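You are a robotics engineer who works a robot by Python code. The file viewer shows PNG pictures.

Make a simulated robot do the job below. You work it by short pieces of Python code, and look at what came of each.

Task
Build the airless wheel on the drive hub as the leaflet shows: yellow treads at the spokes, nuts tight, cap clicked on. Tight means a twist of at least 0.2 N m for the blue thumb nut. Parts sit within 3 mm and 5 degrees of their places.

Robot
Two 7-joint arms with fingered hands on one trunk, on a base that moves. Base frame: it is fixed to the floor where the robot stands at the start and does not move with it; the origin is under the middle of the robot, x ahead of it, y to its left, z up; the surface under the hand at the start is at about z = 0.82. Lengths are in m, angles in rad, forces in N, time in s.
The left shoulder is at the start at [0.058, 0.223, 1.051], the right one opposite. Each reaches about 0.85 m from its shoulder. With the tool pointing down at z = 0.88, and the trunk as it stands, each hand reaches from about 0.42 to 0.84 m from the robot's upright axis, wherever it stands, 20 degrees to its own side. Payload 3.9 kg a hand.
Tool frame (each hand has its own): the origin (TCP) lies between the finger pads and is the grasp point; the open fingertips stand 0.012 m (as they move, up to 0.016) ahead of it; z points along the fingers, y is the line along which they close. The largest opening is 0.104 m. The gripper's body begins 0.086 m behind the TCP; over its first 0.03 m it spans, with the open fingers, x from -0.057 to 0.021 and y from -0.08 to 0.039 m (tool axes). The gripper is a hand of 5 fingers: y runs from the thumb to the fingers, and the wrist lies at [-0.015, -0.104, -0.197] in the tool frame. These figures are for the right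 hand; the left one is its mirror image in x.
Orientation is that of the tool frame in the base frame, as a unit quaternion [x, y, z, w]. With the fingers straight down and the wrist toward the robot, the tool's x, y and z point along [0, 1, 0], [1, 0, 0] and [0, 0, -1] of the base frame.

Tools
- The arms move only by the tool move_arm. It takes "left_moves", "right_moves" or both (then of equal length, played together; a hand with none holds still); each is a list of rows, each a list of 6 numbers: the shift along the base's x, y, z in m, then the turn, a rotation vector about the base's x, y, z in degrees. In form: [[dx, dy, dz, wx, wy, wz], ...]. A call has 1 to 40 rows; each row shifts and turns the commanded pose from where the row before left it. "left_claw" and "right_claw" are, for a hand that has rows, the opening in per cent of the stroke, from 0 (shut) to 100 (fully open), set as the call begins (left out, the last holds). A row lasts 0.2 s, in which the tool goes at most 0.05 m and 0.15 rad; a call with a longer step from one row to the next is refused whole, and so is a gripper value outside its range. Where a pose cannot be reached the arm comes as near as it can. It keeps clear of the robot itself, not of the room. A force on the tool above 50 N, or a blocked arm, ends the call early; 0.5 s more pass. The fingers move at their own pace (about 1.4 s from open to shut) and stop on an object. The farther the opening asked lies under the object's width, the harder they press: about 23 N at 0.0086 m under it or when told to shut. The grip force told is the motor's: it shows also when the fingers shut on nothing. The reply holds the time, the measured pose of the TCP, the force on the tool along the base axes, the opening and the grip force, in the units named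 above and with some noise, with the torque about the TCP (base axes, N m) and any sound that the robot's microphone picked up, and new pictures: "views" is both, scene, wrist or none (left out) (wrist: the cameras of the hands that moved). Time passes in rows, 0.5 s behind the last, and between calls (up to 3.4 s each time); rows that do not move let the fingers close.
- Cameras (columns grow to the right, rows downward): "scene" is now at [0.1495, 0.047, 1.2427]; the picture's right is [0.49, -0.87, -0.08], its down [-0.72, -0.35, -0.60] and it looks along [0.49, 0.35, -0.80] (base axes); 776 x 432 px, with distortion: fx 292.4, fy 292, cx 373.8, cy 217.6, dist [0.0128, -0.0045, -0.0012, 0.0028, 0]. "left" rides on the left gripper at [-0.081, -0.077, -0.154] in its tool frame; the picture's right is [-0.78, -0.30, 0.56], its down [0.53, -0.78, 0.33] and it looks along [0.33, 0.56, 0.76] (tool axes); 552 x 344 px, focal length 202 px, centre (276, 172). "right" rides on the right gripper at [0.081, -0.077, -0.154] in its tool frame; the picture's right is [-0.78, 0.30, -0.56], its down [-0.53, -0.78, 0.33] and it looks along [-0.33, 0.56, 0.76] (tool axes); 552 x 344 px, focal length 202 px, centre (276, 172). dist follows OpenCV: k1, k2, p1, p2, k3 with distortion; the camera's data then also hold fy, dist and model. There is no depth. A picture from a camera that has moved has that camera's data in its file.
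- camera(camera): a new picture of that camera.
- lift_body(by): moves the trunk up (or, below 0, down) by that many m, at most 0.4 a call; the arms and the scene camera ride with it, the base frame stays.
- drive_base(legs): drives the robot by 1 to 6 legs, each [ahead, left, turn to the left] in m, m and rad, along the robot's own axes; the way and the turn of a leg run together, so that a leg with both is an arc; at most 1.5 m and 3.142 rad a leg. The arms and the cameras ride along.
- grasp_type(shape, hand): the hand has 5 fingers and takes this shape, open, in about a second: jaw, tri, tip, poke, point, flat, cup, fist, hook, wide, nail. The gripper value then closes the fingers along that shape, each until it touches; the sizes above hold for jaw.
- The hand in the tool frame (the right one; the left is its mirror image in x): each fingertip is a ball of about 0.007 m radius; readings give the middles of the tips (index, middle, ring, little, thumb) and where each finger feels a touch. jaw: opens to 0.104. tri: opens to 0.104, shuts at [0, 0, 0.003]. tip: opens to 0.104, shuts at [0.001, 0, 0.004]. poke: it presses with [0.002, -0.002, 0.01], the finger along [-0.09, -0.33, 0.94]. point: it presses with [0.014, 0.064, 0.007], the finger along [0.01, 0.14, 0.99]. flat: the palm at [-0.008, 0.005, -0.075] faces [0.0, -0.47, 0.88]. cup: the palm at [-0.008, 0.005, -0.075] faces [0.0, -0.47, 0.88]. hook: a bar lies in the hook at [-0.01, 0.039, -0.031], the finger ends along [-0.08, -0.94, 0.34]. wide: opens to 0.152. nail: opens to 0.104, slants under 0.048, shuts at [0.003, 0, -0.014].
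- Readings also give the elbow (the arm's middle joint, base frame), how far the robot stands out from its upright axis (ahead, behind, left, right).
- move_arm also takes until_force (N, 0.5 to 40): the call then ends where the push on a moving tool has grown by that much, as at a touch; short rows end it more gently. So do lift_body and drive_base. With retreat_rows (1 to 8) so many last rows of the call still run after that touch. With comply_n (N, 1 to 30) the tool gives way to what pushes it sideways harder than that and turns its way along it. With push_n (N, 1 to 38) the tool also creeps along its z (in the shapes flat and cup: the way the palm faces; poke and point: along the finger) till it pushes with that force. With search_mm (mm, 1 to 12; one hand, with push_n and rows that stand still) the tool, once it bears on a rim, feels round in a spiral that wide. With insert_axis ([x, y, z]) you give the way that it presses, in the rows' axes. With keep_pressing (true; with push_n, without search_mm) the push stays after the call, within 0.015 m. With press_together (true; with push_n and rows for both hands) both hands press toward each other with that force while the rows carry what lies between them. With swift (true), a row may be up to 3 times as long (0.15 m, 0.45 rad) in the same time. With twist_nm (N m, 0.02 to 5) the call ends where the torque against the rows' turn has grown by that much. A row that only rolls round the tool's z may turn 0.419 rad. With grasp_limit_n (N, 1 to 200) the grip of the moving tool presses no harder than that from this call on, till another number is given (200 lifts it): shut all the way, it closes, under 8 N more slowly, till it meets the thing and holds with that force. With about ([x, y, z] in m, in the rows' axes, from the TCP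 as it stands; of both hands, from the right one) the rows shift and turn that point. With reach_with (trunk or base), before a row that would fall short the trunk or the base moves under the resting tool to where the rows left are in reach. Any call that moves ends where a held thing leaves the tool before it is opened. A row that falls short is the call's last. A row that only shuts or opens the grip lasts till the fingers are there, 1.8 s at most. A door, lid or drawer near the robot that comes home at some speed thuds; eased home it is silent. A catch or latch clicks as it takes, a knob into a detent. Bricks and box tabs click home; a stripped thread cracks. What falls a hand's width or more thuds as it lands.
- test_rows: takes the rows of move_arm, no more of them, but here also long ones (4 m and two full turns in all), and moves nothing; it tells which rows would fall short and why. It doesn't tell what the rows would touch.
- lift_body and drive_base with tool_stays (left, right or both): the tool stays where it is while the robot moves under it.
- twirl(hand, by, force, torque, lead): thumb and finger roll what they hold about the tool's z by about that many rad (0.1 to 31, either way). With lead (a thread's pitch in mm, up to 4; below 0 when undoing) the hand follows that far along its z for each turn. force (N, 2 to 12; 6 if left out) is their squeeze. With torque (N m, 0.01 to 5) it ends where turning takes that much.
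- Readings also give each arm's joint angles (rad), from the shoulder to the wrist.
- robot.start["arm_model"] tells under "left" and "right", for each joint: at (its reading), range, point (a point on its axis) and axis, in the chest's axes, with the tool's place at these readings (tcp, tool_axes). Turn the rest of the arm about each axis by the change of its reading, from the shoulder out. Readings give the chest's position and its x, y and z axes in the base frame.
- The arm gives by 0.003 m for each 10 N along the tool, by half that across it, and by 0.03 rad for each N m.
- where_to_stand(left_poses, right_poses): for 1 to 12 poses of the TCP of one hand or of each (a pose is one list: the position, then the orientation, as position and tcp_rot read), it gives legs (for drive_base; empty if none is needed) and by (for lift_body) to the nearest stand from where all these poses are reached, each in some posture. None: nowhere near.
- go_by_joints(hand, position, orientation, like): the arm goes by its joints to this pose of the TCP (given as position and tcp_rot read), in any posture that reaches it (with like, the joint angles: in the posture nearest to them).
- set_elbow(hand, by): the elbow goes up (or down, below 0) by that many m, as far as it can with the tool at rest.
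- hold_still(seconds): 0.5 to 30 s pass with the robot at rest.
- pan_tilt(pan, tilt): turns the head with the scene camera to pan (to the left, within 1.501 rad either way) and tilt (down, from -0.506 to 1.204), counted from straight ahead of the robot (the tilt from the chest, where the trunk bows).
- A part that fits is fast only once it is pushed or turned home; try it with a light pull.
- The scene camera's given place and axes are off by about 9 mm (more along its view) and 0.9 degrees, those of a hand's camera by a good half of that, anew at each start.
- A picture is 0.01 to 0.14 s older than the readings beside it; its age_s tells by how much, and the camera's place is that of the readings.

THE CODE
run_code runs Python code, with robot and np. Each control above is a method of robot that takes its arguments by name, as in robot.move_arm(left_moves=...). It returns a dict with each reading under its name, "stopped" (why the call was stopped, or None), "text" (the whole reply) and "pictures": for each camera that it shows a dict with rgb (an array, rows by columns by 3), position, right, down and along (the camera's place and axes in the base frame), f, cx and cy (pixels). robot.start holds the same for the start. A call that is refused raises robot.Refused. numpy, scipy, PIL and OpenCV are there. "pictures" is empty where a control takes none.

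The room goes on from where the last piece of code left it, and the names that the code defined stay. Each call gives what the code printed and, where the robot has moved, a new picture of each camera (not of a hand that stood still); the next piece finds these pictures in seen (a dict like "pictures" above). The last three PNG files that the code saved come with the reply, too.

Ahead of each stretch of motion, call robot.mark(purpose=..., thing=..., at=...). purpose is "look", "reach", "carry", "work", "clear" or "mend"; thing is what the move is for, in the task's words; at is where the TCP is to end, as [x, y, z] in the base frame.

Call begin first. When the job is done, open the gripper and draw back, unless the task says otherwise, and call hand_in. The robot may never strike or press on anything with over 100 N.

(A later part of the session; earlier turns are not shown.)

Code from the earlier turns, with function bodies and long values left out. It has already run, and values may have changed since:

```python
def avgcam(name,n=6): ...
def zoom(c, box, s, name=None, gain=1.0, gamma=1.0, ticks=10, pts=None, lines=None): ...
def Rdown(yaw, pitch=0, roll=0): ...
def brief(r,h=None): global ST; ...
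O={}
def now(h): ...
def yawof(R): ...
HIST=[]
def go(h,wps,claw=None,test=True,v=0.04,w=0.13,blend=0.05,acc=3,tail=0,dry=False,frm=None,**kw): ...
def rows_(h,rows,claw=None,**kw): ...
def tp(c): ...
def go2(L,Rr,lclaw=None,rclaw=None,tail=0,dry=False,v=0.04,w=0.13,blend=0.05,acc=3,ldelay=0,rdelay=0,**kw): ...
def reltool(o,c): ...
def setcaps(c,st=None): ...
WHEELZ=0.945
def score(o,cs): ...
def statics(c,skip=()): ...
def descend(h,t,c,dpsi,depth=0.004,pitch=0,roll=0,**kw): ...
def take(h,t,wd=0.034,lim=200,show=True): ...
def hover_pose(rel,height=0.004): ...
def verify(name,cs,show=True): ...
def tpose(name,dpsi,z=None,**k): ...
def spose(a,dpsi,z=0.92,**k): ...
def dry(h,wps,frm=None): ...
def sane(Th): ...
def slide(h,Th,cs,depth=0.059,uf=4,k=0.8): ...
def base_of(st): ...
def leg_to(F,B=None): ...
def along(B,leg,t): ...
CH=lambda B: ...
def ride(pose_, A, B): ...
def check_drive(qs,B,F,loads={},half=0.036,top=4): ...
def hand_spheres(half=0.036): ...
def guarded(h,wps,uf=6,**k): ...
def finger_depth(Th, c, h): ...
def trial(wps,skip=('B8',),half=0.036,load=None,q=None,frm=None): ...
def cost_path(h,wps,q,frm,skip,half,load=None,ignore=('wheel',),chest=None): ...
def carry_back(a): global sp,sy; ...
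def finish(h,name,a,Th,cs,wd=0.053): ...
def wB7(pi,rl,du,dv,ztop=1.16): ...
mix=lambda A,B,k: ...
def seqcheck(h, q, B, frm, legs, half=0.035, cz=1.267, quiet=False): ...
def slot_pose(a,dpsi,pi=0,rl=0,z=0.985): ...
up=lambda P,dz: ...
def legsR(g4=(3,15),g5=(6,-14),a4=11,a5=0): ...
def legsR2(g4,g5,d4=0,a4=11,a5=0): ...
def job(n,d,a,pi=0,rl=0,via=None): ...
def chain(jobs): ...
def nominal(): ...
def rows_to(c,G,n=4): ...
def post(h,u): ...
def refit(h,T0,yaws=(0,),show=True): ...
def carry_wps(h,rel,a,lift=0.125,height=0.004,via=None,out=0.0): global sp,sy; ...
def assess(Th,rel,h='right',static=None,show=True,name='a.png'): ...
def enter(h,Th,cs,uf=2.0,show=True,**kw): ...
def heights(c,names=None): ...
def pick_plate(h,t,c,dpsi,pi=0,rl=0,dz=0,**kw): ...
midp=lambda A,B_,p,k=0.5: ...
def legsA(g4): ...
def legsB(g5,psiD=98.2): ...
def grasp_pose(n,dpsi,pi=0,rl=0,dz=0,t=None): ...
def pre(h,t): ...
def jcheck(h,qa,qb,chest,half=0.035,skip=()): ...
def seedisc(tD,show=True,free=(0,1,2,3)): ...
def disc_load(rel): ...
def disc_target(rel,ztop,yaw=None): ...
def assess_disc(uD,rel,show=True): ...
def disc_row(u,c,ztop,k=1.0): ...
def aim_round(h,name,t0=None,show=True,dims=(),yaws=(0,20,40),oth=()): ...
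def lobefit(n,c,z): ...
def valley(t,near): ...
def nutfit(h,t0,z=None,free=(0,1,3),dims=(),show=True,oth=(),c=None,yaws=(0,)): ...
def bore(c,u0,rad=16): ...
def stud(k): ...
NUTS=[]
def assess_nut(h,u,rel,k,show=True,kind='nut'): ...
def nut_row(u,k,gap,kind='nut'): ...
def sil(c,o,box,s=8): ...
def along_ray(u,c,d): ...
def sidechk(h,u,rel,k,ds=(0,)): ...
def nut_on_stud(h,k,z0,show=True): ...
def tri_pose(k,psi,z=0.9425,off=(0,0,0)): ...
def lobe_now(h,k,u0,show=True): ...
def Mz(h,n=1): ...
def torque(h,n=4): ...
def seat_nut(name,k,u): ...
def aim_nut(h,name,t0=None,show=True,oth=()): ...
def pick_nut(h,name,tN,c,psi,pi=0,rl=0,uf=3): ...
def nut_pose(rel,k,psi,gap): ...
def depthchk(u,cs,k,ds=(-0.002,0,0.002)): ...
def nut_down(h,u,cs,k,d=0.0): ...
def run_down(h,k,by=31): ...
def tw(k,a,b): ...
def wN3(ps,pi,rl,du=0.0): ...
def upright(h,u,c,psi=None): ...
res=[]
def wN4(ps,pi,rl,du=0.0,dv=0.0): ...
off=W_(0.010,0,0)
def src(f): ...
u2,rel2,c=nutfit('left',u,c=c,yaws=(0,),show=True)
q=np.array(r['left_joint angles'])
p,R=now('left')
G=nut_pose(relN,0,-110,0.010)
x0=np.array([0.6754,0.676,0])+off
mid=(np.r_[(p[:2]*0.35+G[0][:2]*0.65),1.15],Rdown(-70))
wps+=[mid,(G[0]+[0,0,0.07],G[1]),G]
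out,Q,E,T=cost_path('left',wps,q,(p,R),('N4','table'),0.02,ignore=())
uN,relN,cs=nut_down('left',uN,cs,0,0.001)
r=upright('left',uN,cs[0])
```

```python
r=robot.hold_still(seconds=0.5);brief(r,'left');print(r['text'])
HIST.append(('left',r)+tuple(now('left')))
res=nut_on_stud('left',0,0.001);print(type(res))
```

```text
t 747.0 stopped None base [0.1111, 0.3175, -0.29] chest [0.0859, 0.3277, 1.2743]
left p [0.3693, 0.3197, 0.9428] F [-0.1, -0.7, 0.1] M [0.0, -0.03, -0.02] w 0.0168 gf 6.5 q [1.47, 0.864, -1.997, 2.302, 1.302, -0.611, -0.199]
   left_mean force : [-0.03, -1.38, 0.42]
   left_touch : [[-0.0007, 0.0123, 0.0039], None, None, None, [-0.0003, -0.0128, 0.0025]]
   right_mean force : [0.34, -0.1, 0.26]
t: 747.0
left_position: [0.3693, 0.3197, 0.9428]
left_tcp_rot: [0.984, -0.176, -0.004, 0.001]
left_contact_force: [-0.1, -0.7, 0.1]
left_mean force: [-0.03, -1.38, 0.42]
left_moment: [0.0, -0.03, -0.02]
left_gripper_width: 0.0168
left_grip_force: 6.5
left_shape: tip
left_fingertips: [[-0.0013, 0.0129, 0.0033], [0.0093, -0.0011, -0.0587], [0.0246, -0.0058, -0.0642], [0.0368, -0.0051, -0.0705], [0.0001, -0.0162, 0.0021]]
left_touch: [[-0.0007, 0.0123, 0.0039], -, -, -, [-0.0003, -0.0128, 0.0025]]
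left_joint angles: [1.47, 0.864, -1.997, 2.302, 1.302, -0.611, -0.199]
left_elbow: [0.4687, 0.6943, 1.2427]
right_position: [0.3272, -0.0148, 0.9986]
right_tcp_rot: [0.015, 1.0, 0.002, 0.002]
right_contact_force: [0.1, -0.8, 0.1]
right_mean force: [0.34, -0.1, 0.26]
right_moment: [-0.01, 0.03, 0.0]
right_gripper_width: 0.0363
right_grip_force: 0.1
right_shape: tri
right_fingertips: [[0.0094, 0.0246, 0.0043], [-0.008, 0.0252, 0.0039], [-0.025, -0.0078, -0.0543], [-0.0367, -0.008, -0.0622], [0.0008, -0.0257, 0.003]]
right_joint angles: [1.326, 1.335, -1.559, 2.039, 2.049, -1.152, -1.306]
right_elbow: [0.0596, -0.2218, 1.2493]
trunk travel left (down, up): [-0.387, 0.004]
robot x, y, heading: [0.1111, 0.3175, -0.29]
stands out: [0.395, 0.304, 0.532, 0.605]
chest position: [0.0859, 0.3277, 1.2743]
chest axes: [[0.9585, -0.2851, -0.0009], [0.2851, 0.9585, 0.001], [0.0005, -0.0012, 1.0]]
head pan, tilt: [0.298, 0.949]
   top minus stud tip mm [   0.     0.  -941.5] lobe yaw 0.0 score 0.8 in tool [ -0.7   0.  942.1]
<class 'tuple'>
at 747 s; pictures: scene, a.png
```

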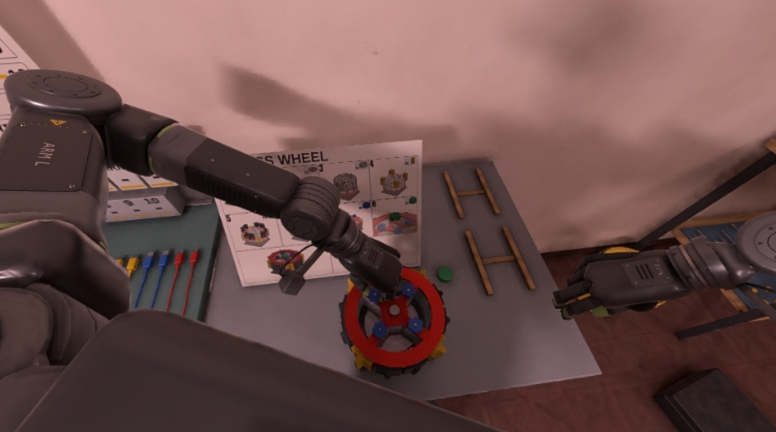

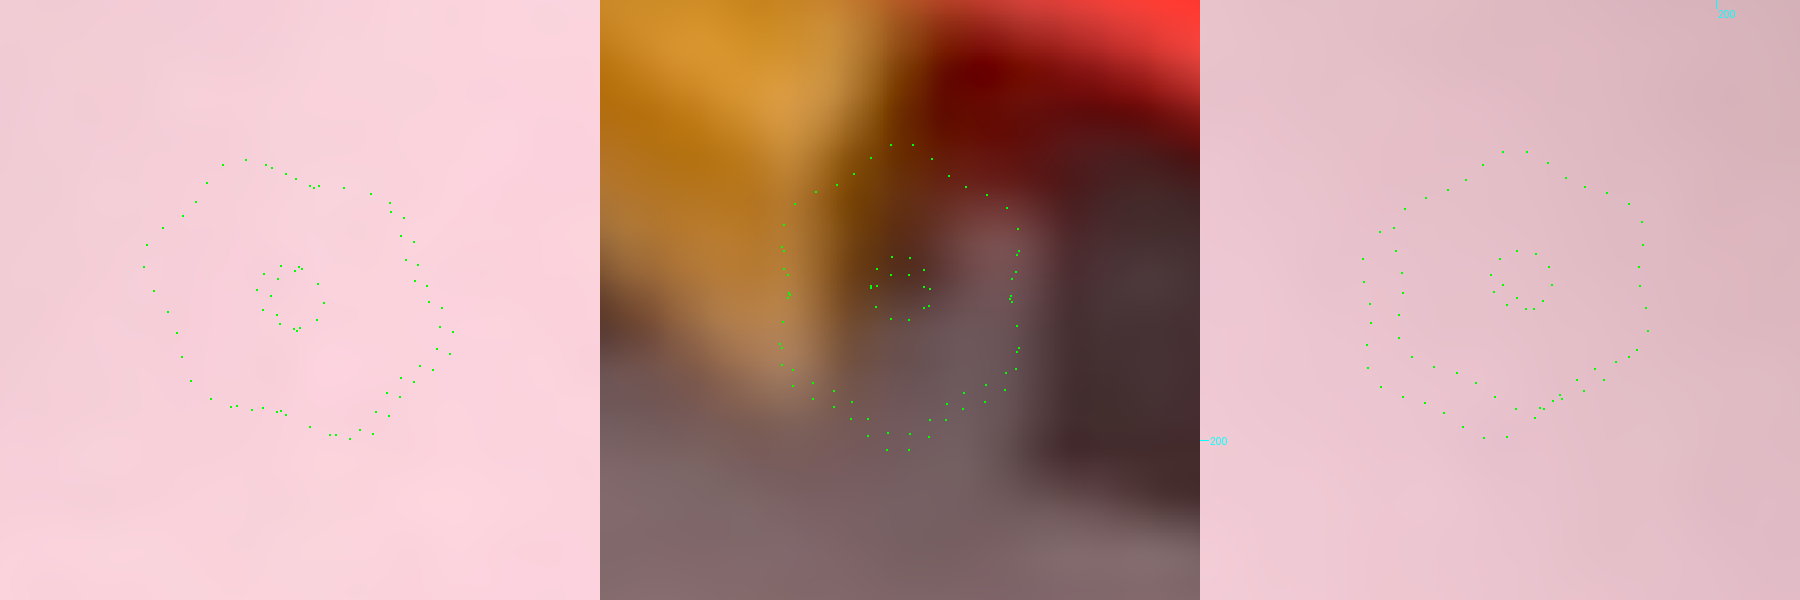

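```python
res=nut_on_stud('left',0,0.946);print([type(x) for x in res]);uN=res[0]
c=setcaps(avgcam('left',6));zoom(c,np.array([250,140,345,235]),9,None,2.4,0.75,0).save('b.png')
```

```text
top minus stud tip mm [-0.73  0.    2.15] lobe yaw 18.3 score 0.3 in tool [-1.   0.1 -1.6]
[<class 'dict'>, <class 'tuple'>]
at 747 s; pictures: a.png, b.png
```

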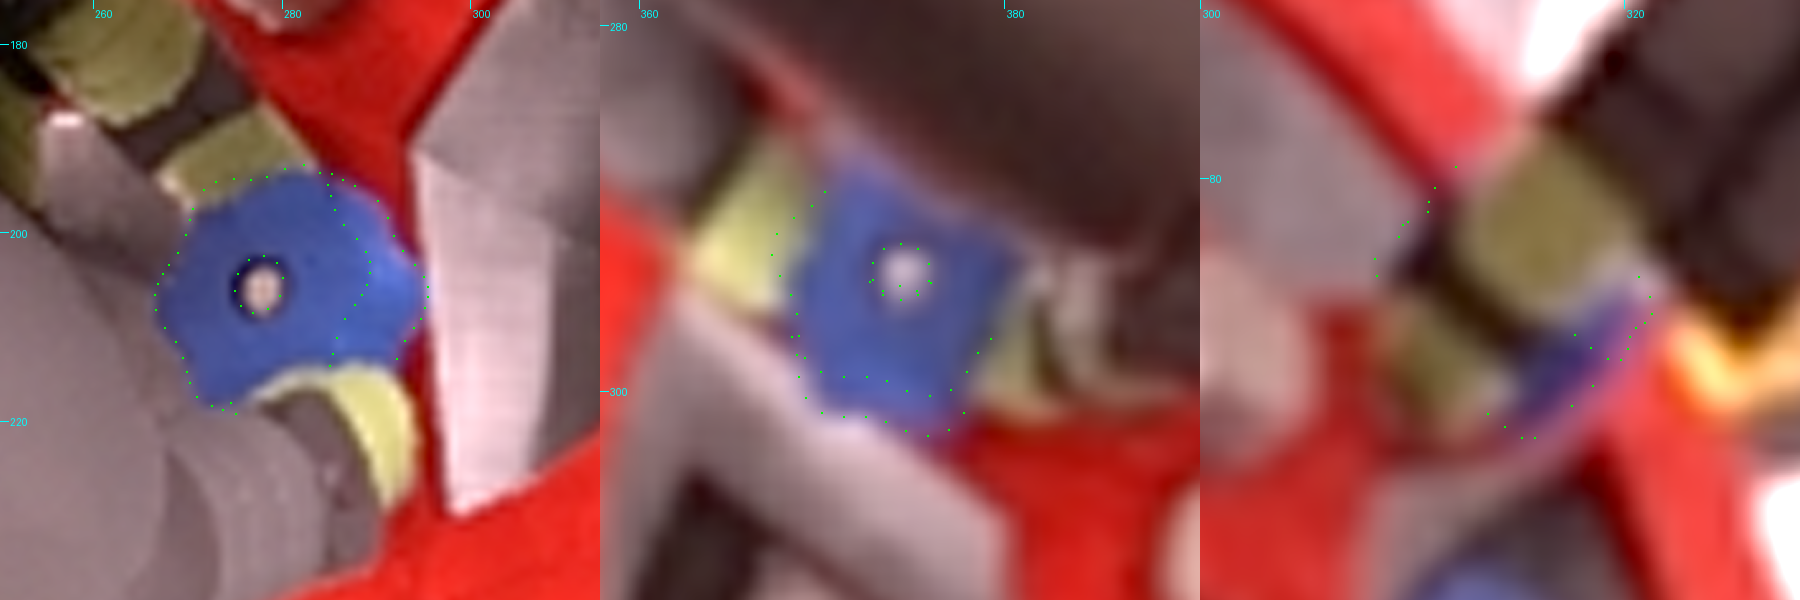

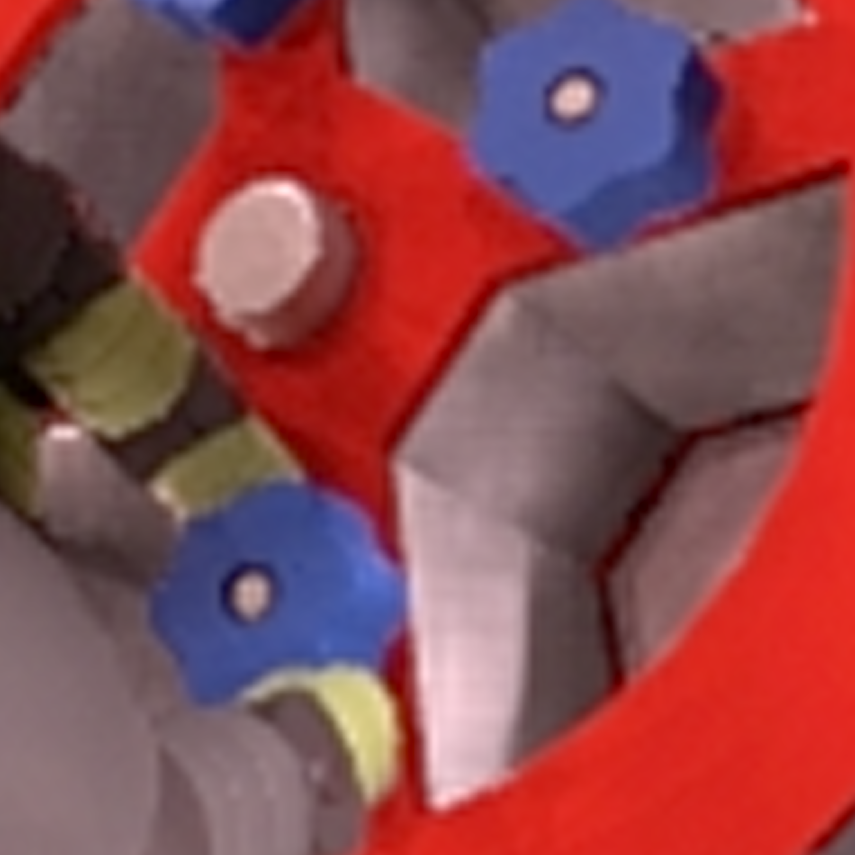

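```python
robot.mark(purpose='work',thing='blue thumb nut',at=[0.369,0.320,0.942])
r=robot.twirl(hand='left',by=3.6,force=6,lead=1.4);brief(r,'left');print(r['text'][-300:]);HIST.append(('left',r)+tuple(now('left')))
res=nut_on_stud('left',0,0.946);uN=res[0]
```

```text
t 759.7 stopped None base [0.1111, 0.3176, -0.29] chest [0.0859, 0.3279, 1.2744]
left p [0.3688, 0.3205, 0.9426] F [0.4, -2.3, 2.5] M [-0.09, 0.03, 0.05] w 0.0261 gf 0.0 q [1.468, 0.866, -1.997, 2.306, 1.297, -0.611, -0.195]
   fingers rolled : 3.648
   strokes : 6
p): [-0.387, 0.004]
robot x, y, heading: [0.1111, 0.3176, -0.29]
stands out: [0.395, 0.304, 0.533, 0.605]
chest position: [0.0859, 0.3279, 1.2744]
chest axes: [[0.9585, -0.2851, -0.0008], [0.2851, 0.9585, 0.0008], [0.0006, -0.001, 1.0]]
head pan, tilt: [0.298, 0.949]
fingers rolled: 3.648
strokes: 6
   top minus stud tip mm [-0.54  0.01  1.05] lobe yaw 17.1 score 0.31 in tool [-0.2  0.3 -0.9]
at 760 s; pictures: scene, left, a.png
```

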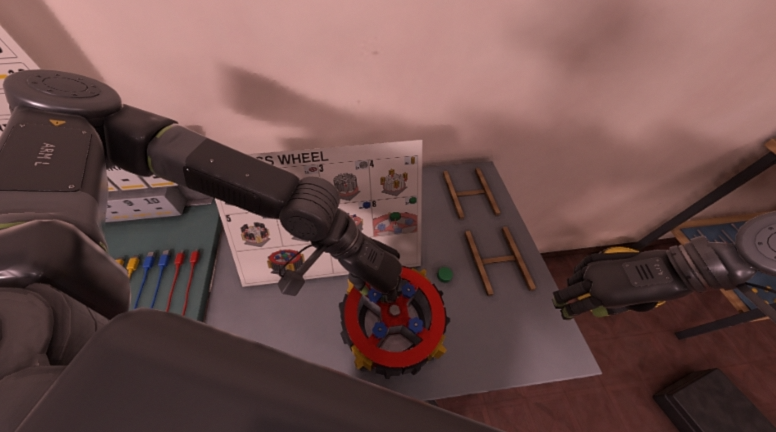

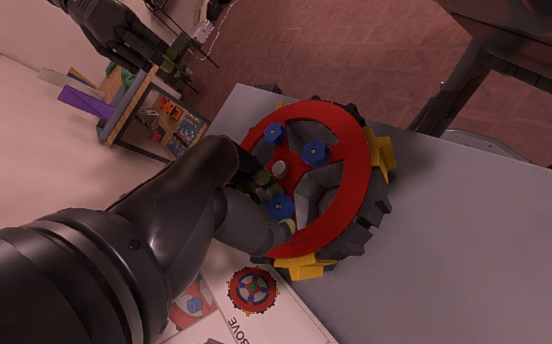

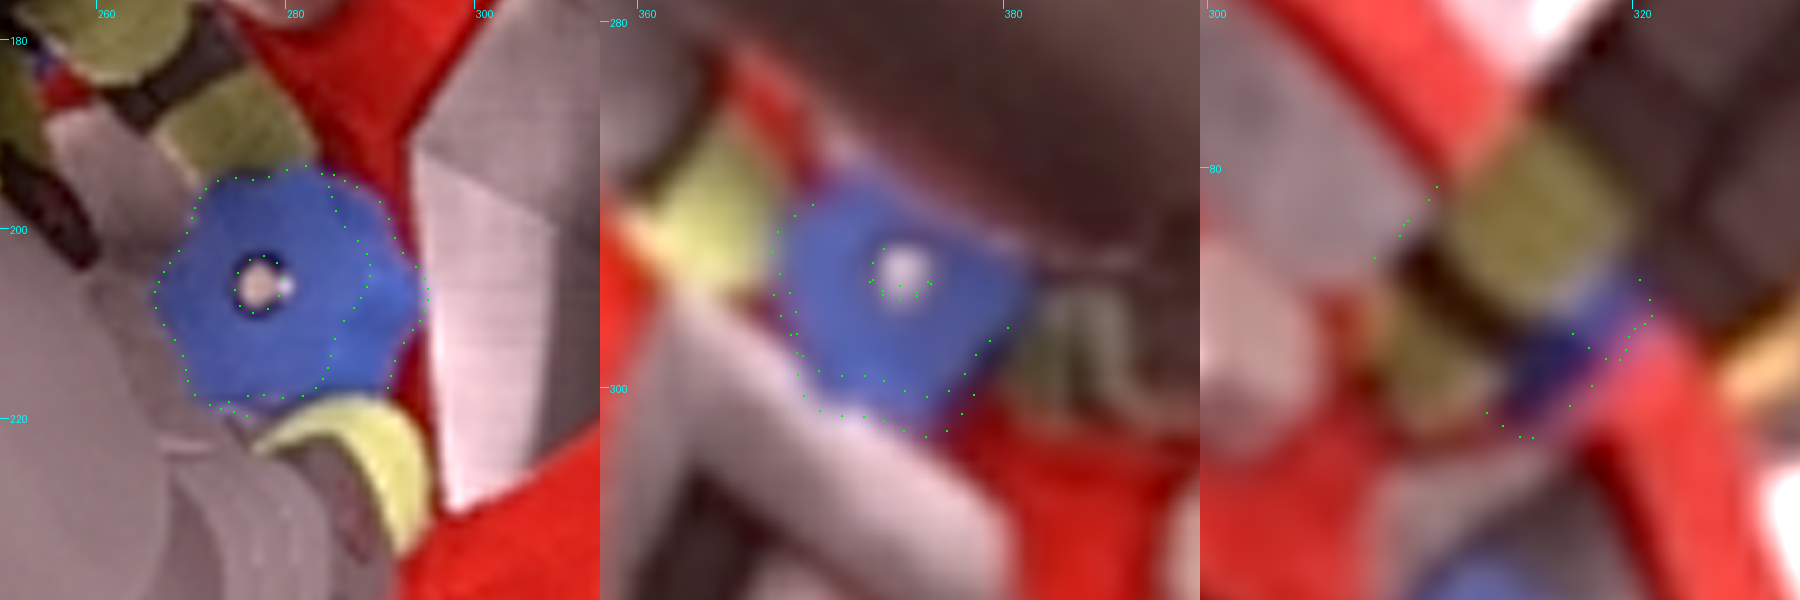

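```python
r=robot.twirl(hand='left',by=2.4,force=6,lead=0.5);brief(r,'left');print(r['text'][-260:]);HIST.append(('left',r)+tuple(now('left')))
res=nut_on_stud('left',0,0.9455);uN=res[0]
```

```text
t 768.4 stopped it turns too hard, or the strokes slip, at about 0.19 N m base [0.1111, 0.3175, -0.29] chest [0.0857, 0.3283, 1.2743]
left p [0.3685, 0.3207, 0.9426] F [-0.3, -0.1, 0.4] M [-0.01, -0.01, 0.03] w 0.0226 gf 0.0 q [1.47, 0.864, -1.997, 2.306, 1.297, -0.613, -0.195]
   left_mean force : [0.26, -0.49, 0.77]
   right_mean force : [-0.08, 0.14, -0.12]
   fingers rolled : 1.902
   strokes : 3
est position: [0.0857, 0.3283, 1.2743]
chest axes: [[0.9585, -0.2852, -0.0005], [0.2852, 0.9585, 0.0005], [0.0004, -0.0007, 1.0]]
head pan, tilt: [0.298, 0.949]
fingers rolled: 1.902
strokes: 3
stopped: it turns too hard, or the strokes slip, at about 0.19 N m
   top minus stud tip mm [-0.08 -0.02  0.82] lobe yaw 50.3 score 0.29 in tool [ 0.6  0.1 -0.5]
at 768 s; pictures: scene, a.png
```

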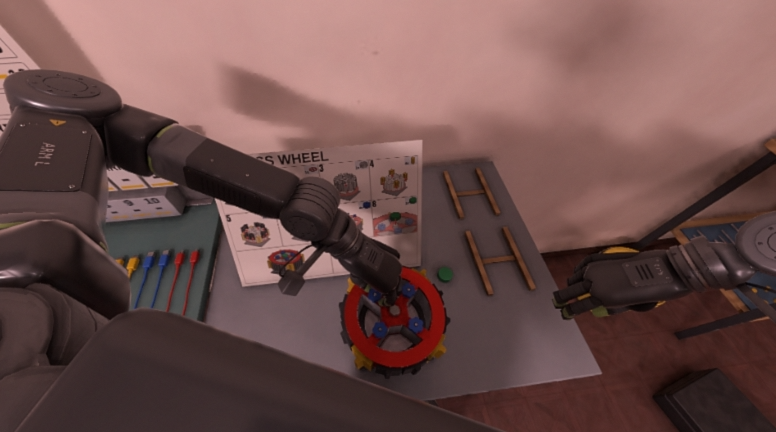

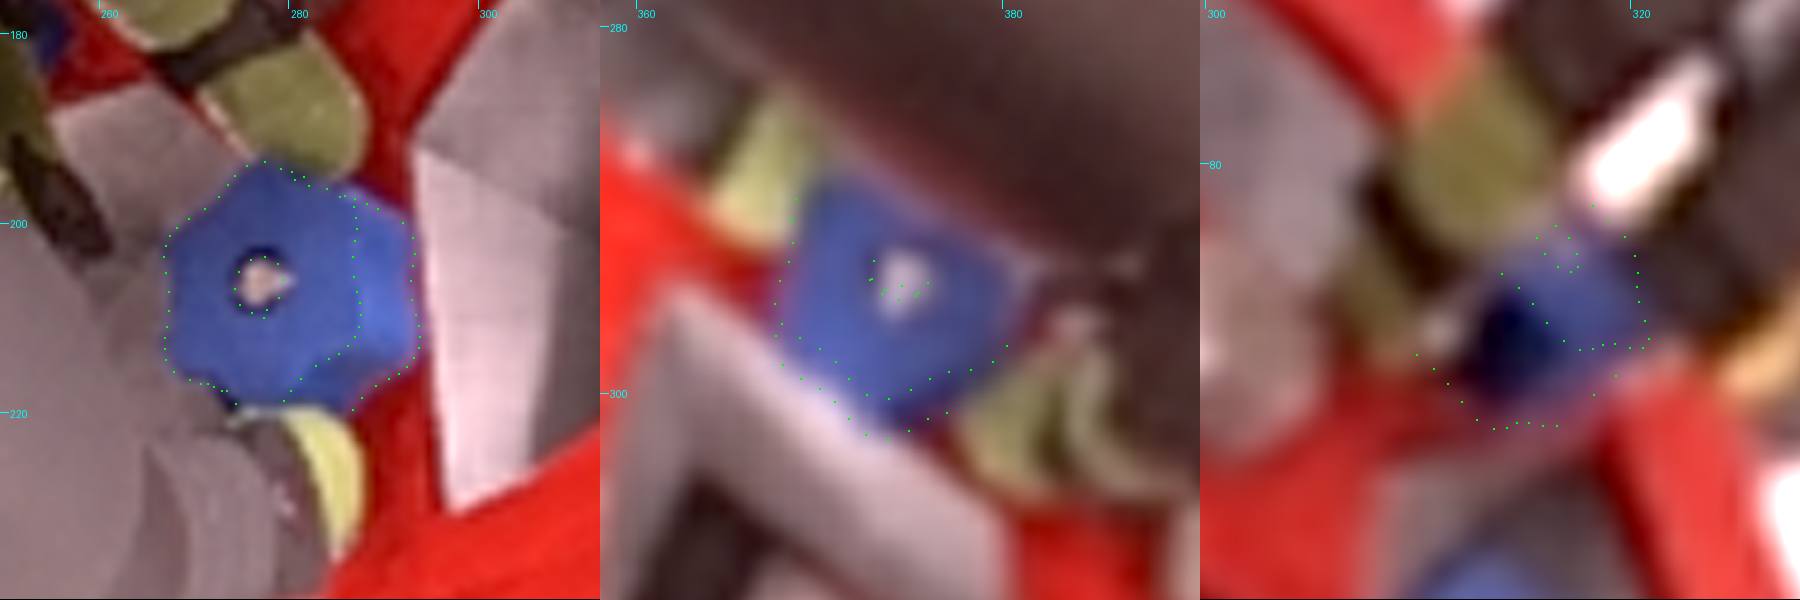

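```python
seat_nut('N4',0,uN)
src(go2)
for h,r_,p_,R_ in HIST:
    if h=='right' and r_['t']>380:print(r_['t'],np.round(p_,4),round(yawof(R_),1),r_['right_moment'],r_['right_gripper_width'],r_['right_grip_force'],r_['right_shape'],r_['stopped'] and r_['stopped'][:60])
print([(np.round(o['p'][:3],4),round(np.degrees(o['p'][3])%60,1)) for o in NUTS])
```

```text
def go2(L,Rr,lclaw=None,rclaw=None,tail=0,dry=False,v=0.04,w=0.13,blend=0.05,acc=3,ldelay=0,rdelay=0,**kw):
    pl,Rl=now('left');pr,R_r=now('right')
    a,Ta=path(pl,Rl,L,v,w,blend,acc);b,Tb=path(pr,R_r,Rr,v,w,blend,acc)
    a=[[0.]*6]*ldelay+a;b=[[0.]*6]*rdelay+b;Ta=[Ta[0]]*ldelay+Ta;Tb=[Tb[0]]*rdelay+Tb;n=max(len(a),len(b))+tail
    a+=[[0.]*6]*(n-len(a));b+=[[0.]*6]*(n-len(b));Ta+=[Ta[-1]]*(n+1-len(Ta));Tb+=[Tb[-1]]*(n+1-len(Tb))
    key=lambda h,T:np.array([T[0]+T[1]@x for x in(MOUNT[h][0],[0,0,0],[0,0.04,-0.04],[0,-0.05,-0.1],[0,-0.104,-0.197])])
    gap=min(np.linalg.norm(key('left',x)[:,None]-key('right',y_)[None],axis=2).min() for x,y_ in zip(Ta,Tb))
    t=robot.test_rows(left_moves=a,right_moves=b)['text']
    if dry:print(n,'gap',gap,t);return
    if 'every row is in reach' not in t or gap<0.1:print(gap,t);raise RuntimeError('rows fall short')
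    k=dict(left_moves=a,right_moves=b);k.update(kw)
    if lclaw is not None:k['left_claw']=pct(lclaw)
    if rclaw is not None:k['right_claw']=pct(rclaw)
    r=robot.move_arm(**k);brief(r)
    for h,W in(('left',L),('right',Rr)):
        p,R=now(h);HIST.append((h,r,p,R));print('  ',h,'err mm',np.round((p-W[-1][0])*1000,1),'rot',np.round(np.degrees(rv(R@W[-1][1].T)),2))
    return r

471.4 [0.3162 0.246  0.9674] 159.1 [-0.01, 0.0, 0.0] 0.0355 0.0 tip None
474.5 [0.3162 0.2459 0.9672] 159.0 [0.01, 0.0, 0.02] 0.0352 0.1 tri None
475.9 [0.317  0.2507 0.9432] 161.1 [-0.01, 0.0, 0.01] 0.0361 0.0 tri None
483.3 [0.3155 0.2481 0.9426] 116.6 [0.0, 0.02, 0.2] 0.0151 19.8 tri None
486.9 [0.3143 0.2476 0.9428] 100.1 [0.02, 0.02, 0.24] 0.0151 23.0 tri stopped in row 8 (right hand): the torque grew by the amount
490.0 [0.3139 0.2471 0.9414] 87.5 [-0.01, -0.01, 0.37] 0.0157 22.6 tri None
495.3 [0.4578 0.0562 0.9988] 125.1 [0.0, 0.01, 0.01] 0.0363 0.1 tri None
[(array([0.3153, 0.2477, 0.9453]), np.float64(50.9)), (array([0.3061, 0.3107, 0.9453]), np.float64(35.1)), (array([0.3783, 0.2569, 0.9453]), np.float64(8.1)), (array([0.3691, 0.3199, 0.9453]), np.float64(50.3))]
at 768 s; pictures: none, as the robot has not moved
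```

```python
r=HIST[-1][1];ql=np.array(r['left_joint angles']);qr=np.array(r['right_joint angles'])
pl,Rl=now('left');pr,Rr_=now('right');print(pl,pr,yawof(Rr_))
Lw=[(pl+[0,0,0.035],Rl),(np.array([0.35,0.43,1.01]),Rdown(-110)),(np.array([0.33,0.56,1.01]),Rdown(-110))]
out,Q,E,T=cost_path('left',Lw,ql,(pl,Rl),('N4',),0.02,ignore=());print(out[:5],np.round(Q[-1],2));dry('left',Lw)
for k in (0,3,1):
  for psi in (200,190):
    H=tri_pose(k,psi,off=(0,0,0.026));Rw=[(np.array([0.35,0.14,1.01]),Rdown(140)),(H[0]+[0,0,0.02],H[1]),H,tri_pose(k,psi),tri_pose(k,psi-45),tri_pose(k,psi-90)]
    out,Q,E,T=cost_path('right',Rw,qr,(pr,Rr_),('N1','N2','N3','N4'),0.025,ignore=());print(k,psi,out[:5],np.round(np.array(Q).min(0),2),np.round(np.array(Q).max(0),2));dry('right',Rw)
print([ (j['range']) for j in robot.start['arm_model']['right']['joints']] if 'joints' in robot.start['arm_model']['right'] else robot.start['arm_model']['right'])
```

```text
[0.3689 0.32   0.9429] [ 0.3276 -0.0124  0.9969] 88.14220937397033
[(-12, 'tip-wheel', 0), (8, 'hand-wheel', 0), (113, 'tip-table', 0), (117, 'arm-leaflet', 0), (129, 'tip-leaflet', 0)] [ 1.35  1.97 -1.73  2.49  1.99 -1.05 -1.35]
left hand would fall short: row 2, 3 (row 2: joint 4 at its end (1 is at the shoulder); short by 0.03 m and 0.0 rad; another posture of the arm reaches the last pose; with reach_with the robot looks for a place from which the rows are in reach)
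Traceback (most recent call last):
  File "code90", line 2, in cost_path
    rows,T=path(frm[0],frm[1],wps);out,Q,E=check(h,T,q=q,skip=skip,half=half,load=load,quiet=True,chest=chest)
                                           ~~~~~^^^^^^^^^^^^^^^^^^^^^^^^^^^^^^^^^^^^^^^^^^^^^^^^^^^^^^^^^^^^^^
  File "code63", line 12, in clear2
    d=clear_of(S,(),True)
  File "code58", line 33, in clear_of
    P=S[:,:3]@RT;out={'leaflet':_leaf(P),'wall':0.85-P[:,0],'panel':np.minimum(_box(P,[0.755,0.652,0.8],[0.85,1.4,1.07]),_box(P,[0.70,0.668,0.8],[0.85,1.4,1.05])),'bench':_box(P,[0.33,0.632,0.8],[0.85,1.4,0.856]),'wheel':_cyl(P,U_(H[:3]),0.108,WHEELZ)}
                                                                                                                                                                                                                                    ~~^^^^^^^
  File "code52", line 4, in U_
    def U_(p): return np.asarray(p)@RT
                      ~~~~~~~~~~^^^
ValueError: setting an array element with a sequence. The requested array has an inhomogeneous shape after 2 dimensions. The detected shape was (2, 3) + inhomogeneous part.
at 768 s; pictures: scene
```

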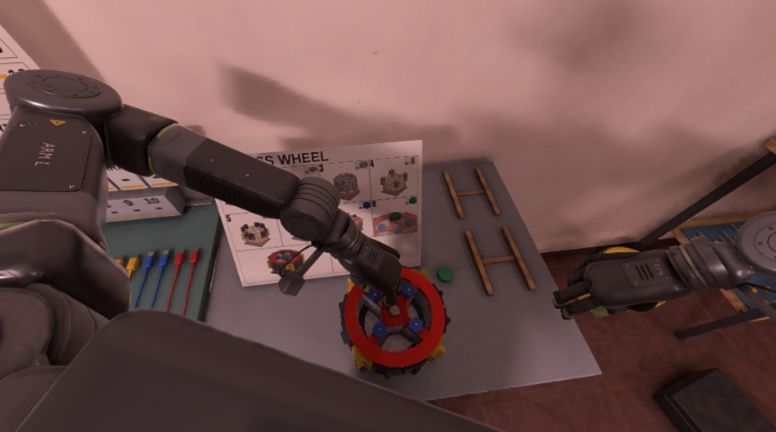

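```python
H=O['hub']['p'];print(H,WHEELZ,[np.round(stud(k),4) for k in range(4)])
import types
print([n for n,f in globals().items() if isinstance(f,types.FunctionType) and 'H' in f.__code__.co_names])
for park,yw in (((0.33,0.58,0.975),-125),((0.30,0.58,0.98),-130),((0.38,0.56,0.98),-120),((0.36,0.58,0.98),-140)):
    Lw=[(pl+[0,0,0.03],Rl),(np.array([0.38,0.43,0.98]),Rdown(-120)),(np.array(park),Rdown(yw))]
    out,Q,E,T=cost_path('left',Lw,ql,(pl,Rl),('N4',),0.02,ignore=('wheel',));print(park,out[:3],np.round(Q[-1],2),np.round(np.array(Q).max(0),2));dry('left',Lw)
for k in (0,3,1):
  for psi in (200,190):
    Hv=tri_pose(k,psi,off=(0,0,0.026));Rw=[(np.array([0.35,0.14,1.01]),Rdown(140)),(Hv[0]+[0,0,0.02],Hv[1]),Hv,tri_pose(k,psi),tri_pose(k,psi-45),tri_pose(k,psi-90)]
    out,Q,E,T=cost_path('right',Rw,qr,(pr,Rr_),('N1','N2','N3','N4'),0.025,ignore=());print(k,psi,out[:5],np.round(np.array(Q).min(0),2),np.round(np.array(Q).max(0),2));dry('right',Rw)
```

```text
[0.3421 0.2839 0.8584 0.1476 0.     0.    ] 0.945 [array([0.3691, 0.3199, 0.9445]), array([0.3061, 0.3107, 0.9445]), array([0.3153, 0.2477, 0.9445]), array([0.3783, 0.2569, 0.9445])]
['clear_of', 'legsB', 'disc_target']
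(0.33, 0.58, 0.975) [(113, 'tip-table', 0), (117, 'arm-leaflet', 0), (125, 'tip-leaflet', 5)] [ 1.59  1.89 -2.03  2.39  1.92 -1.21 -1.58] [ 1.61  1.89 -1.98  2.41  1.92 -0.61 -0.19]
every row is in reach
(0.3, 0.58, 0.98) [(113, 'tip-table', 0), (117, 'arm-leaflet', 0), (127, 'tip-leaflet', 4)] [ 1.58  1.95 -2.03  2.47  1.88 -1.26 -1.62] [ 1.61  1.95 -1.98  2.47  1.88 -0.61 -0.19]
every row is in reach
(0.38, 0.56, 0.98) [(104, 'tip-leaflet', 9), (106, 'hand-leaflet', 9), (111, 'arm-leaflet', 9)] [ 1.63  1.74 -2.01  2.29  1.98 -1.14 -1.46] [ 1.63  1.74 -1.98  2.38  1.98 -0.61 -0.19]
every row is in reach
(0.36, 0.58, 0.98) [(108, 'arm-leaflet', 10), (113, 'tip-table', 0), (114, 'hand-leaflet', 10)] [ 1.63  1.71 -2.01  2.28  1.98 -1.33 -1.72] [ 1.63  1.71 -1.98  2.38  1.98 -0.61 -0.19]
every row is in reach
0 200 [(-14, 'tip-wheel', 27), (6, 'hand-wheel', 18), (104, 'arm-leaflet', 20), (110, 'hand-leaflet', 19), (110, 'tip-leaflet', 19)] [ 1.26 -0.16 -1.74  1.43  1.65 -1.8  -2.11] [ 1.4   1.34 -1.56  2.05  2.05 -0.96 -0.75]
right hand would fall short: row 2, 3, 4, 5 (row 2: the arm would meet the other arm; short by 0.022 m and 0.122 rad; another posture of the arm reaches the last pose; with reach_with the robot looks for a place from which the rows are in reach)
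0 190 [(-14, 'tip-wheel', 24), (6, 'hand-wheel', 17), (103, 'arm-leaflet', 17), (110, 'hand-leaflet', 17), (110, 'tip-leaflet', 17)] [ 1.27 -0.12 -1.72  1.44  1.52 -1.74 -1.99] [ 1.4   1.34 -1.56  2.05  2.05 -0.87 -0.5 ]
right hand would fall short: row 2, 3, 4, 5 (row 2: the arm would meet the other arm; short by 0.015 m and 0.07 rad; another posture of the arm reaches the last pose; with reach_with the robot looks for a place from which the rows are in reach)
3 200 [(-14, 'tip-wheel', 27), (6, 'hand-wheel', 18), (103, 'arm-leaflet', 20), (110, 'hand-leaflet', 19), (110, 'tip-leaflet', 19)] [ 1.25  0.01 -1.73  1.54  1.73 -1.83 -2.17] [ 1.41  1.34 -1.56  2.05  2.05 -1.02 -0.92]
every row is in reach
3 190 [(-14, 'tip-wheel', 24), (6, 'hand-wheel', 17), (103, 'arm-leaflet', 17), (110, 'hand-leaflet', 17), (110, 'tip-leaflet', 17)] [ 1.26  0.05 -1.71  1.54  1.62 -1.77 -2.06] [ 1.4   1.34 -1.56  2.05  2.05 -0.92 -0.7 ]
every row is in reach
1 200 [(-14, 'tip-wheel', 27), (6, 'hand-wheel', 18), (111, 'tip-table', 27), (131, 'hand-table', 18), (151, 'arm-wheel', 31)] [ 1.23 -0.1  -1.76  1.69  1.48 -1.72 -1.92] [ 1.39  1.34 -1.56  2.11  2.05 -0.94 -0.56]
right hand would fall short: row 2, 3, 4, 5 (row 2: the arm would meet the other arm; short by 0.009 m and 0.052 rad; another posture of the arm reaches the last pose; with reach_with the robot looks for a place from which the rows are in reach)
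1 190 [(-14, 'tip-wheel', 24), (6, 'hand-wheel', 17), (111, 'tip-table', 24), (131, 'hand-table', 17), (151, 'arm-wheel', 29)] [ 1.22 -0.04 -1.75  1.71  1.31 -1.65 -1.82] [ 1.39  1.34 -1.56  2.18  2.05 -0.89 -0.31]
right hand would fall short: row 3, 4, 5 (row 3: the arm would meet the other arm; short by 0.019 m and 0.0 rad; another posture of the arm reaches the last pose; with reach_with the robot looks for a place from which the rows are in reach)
at 768 s; pictures: scene
```

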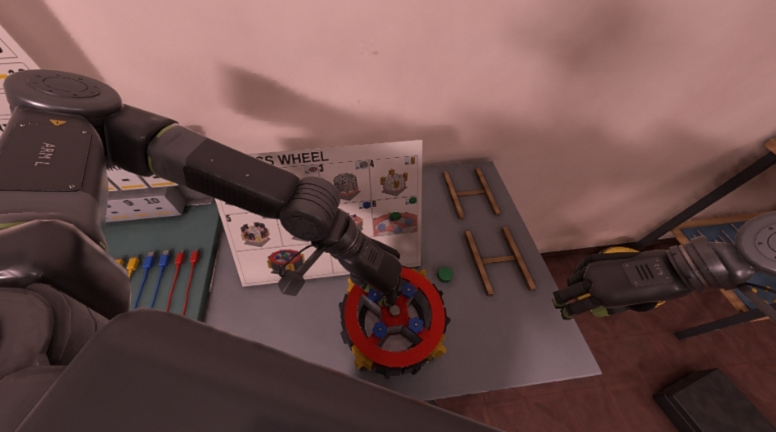

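```python
Lw=[(pl+[0,0,0.035],Rl),(np.array([0.375,0.43,0.982]),Rdown(-116)),(np.array([0.35,0.57,0.98]),Rdown(-120))]
Hv=tri_pose(0,190,off=(0,0,0.022));Rw=[(np.array([0.35,0.14,1.0]),Rdown(135)),(Hv[0]+[0,0,0.025],Hv[1]),Hv]
go2(Lw,Rw,dry=True,ldelay=2,rdelay=5,blend=0.02)
robot.mark(purpose='reach',thing='blue thumb nut',at=[float(x) for x in tri_pose(0,190)[0]])
r=go2(Lw,Rw,lclaw=0.034,rclaw=0.037,ldelay=2,rdelay=5,blend=0.02,tail=1)
u0,c=lobe_now('right',0,O['N4'])
```

```text
22 gap 0.222078252662156 every row is in reach
left fingertips at the last pose, as now bent (base frame): [[0.337, 0.557, 0.975], [0.359, 0.57, 1.027], [0.374, 0.565, 1.035], [0.385, 0.561, 1.041], [0.363, 0.585, 0.976]]
right fingertips at the last pose, as now bent (base frame): [[0.348, 0.307, 0.961], [0.345, 0.324, 0.961], [0.373, 0.346, 1.02], [0.372, 0.357, 1.027], [0.397, 0.325, 0.962]]
t 774.5 stopped None base [0.1111, 0.3175, -0.29] chest [0.0865, 0.332, 1.2758]
left p [0.3515, 0.5709, 0.9794] F [0.5, 0.9, -0.1] M [-0.02, 0.0, 0.0] w 0.0353 gf 0.0 q [1.634, 1.845, -2.025, 2.368, 1.939, -1.166, -1.464]
right p [0.3706, 0.3202, 0.9637] F [-0.7, 1.1, -0.5] M [0.03, -0.01, -0.01] w 0.0374 gf 0.1 q [1.344, -0.098, -1.689, 1.489, 1.936, -1.724, -1.981]
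   left joints allow a turn about the tool's z of : [1.92, -0.698]
   right joints allow a turn about the tool's z of : [4.363, -1.396]
   left err mm [0.7 0.4 1.9] rot [-0.04  0.08  0.17]
   right err mm [-2.  -1.5 -1.6] rot [-0.09 -0.36 -0.08]
   lobe yaw 48.8 score 0.38 hand yaw -170.1 in tool [-2.1  2.6 18. ]
at 774 s; pictures: scene, right, left, a.png
```

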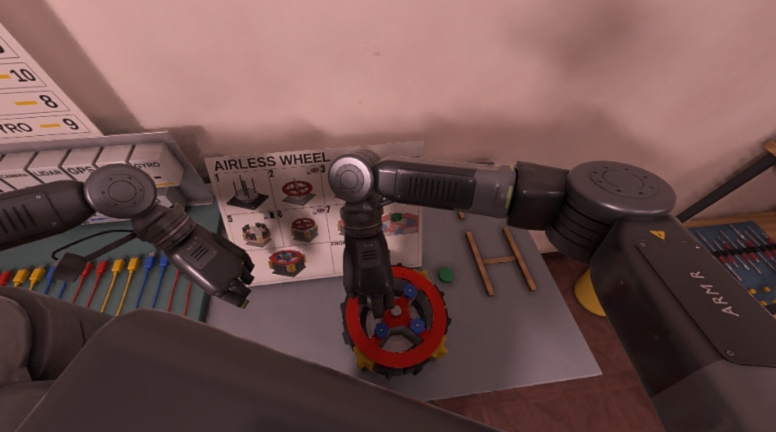

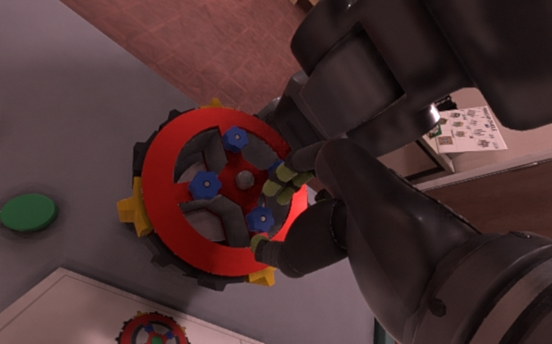

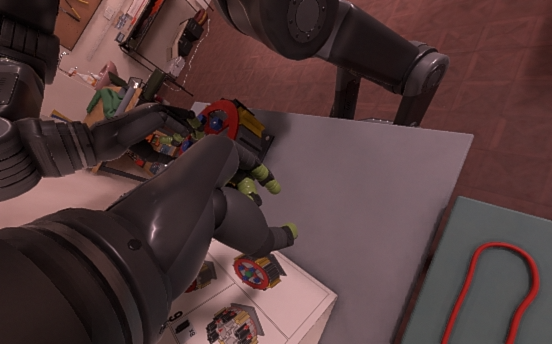

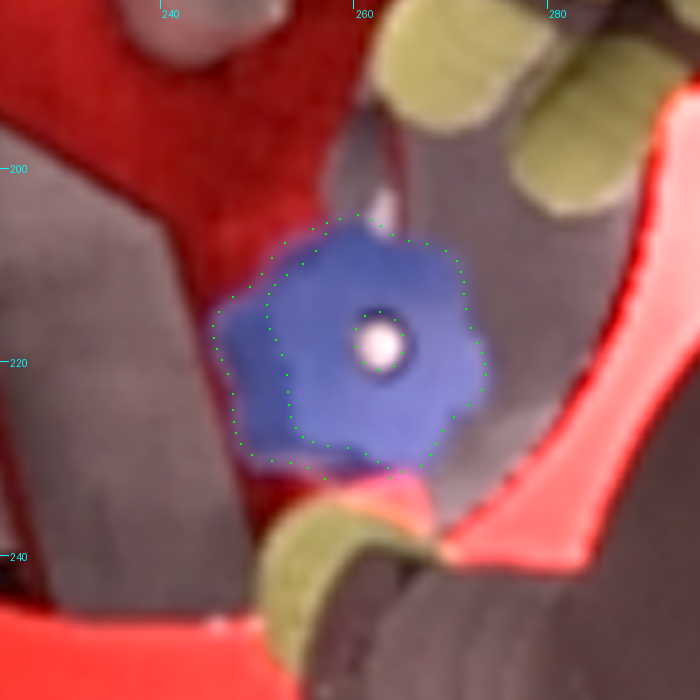

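```python
def tri_down(u0,c,k,want=(0.0005,0.0022,-0.0028)):
    rel=reltool(u0,c)[0];R=tp(c)[1];d=R@(rel-np.array(want));n=5
    rows=[np.r_[d[:2]*0.6,d[2]*0.15,0,0,0],np.r_[d[:2]*0.4,d[2]*0.25,0,0,0]]+[np.r_[0,0,d[2]*0.2,0,0,0]]*3
    r=rows_('right',rows,until_force=4.0);return r,lobe_now('right',k,u0)
r,(u0,c)=tri_down(u0,c,0)
```

```text
t 776.0 stopped None base [0.1111, 0.3175, -0.29] chest [0.0854, 0.3334, 1.2726]
right p [0.3688, 0.3234, 0.9439] F [0.3, -0.2, 0.3] M [0.03, 0.01, 0.02] w 0.0374 gf 0.1 q [1.274, -0.106, -1.672, 1.459, 1.866, -1.747, -1.986]
   right joints allow a turn about the tool's z of : [3.491, -1.396]
  at [0.3705 0.3218 0.9438] yaw -170.0 tilt [-0.06 -0.36]
   lobe yaw 50.7 score 0.36 hand yaw -170.0 in tool [ 1.4  2.4 -1.5]
at 776 s; pictures: scene, right, a.png
```

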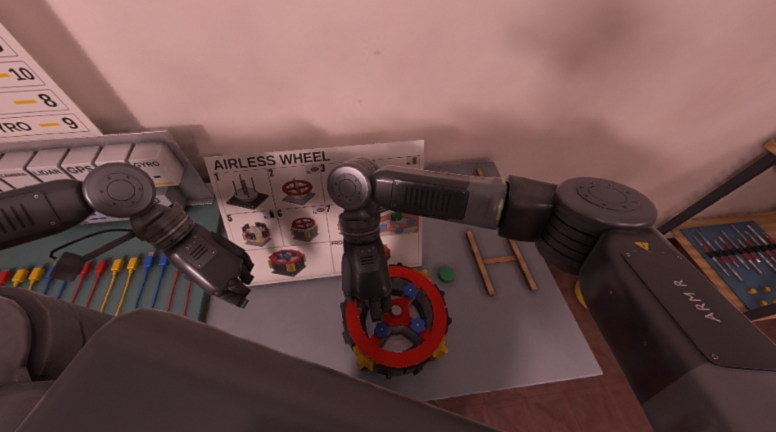

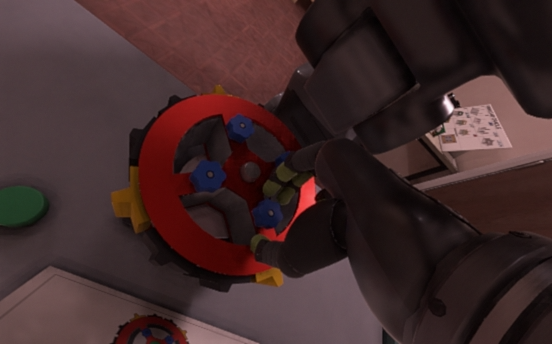

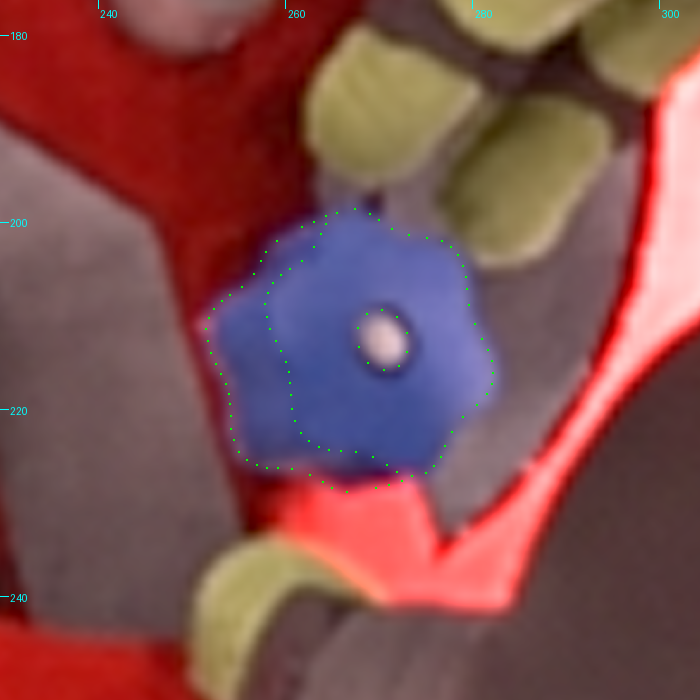

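```python
robot.mark(purpose='work',thing='blue thumb nut',at=[0.369,0.322,0.9425])
r=rows_('right',[[0,-0.0006,-0.0013,0,0,0]]+[[0]*6]*4,claw=0.0,grasp_limit_n=24)
print(r['right_fingertips'])
u0,c=lobe_now('right',0,u0,show=False)
r=rows_('right',[[0,0,0,0,0,-2.5]]*18,twist_nm=0.3)
u0,c=lobe_now('right',0,u0)
```

```text
t 777.7 stopped None base [0.1111, 0.3175, -0.29] chest [0.0857, 0.3333, 1.2726]
right p [0.3698, 0.3216, 0.9419] F [0.1, 0.5, -0.2] M [-0.02, 0.02, 0.05] w 0.0173 gf 17.9 q [1.274, -0.105, -1.672, 1.459, 1.864, -1.747, -1.99]
   left_mean force : [-0.09, -0.23, 0.13]
   right_mean force : [-0.3, -0.2, 0.19]
   right_touch : [[0.0076, 0.0126, 0.0041], [-0.0067, 0.0108, 0.0031], None, None, [0.0004, -0.0105, 0.0022]]
   right joints allow a turn about the tool's z of : [3.491, -1.396]
  at [0.37   0.3217 0.9417] yaw -170.08 tilt [-0.02 -0.29]
[[0.0091, 0.0151, 0.0043], [-0.0085, 0.0132, 0.0027], [-0.0255, -0.0073, -0.0592], [-0.0349, -0.0083, -0.0662], [0.0009, -0.0147, 0.0015]]
   lobe yaw 50.6 score 0.34 hand yaw -170.1 in tool [ 0.1  2.5 -2.7]
t 784.1 stopped stopped in row 18 (right hand): the torque grew by the amount asked; the commanded pose is now the measured one base [0.1111, 0.3176, -0.29] chest [0.0863, 0.3324, 1.2735]
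right p [0.3712, 0.3207, 0.9423] F [1.8, -1.4, -0.2] M [-0.05, 0.0, 0.27] w 0.0127 gf 22.9 q [1.208, 0.112, -1.585, 1.62, 1.845, -1.429, -1.435]
   right_touch : [[0.0073, 0.0125, 0.0042], [-0.0083, 0.0108, 0.0023], None, None, [0.0016, -0.0116, 0.002]]
   right joints allow a turn about the tool's z of : [2.618, -2.094]
   stopped in row 18 (right hand) : the torque grew by the amount asked; the commanded pose is now the measured one
  at [0.3705 0.3207 0.9415] yaw 149.26 tilt [-0.31  0.03]
   lobe yaw 20.8 score 0.35 hand yaw 149.3 in tool [ 0.6  2.8 -3. ]
at 784 s; pictures: scene, right, a.png
```

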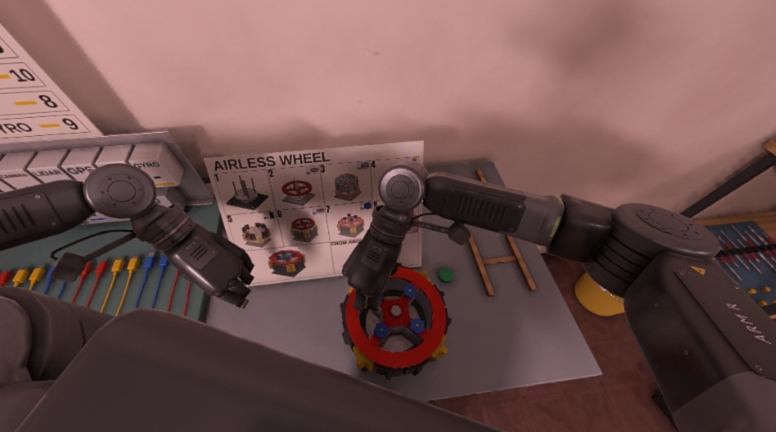

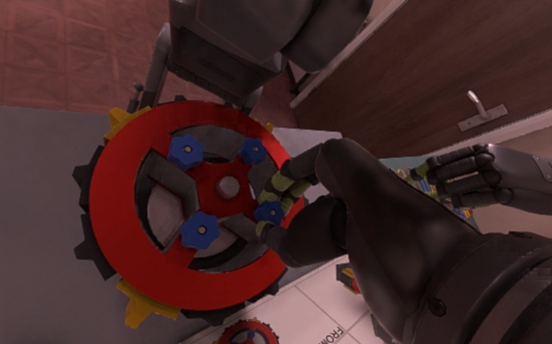

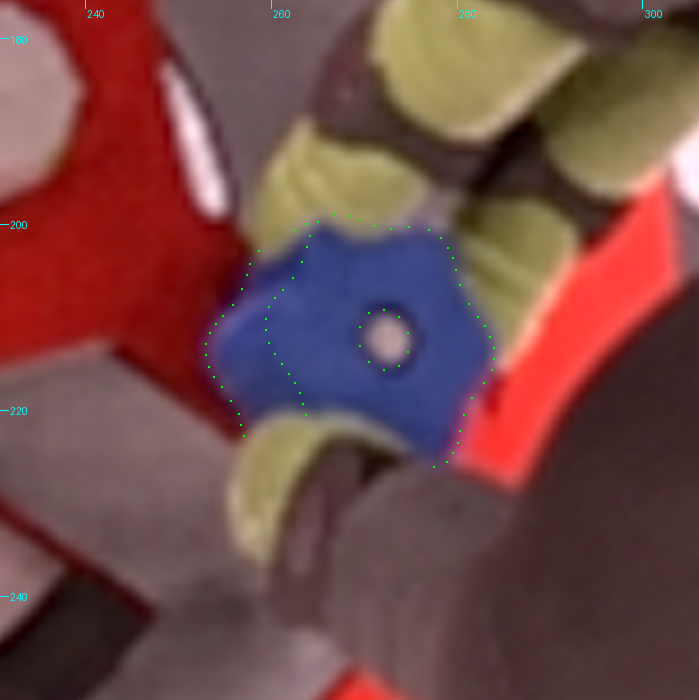

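```python
m=torque('right',3)
```

```text
twist [0.26 0.29 0.23] mean 0.260 grip 22.7
at 786 s; pictures: scene
```

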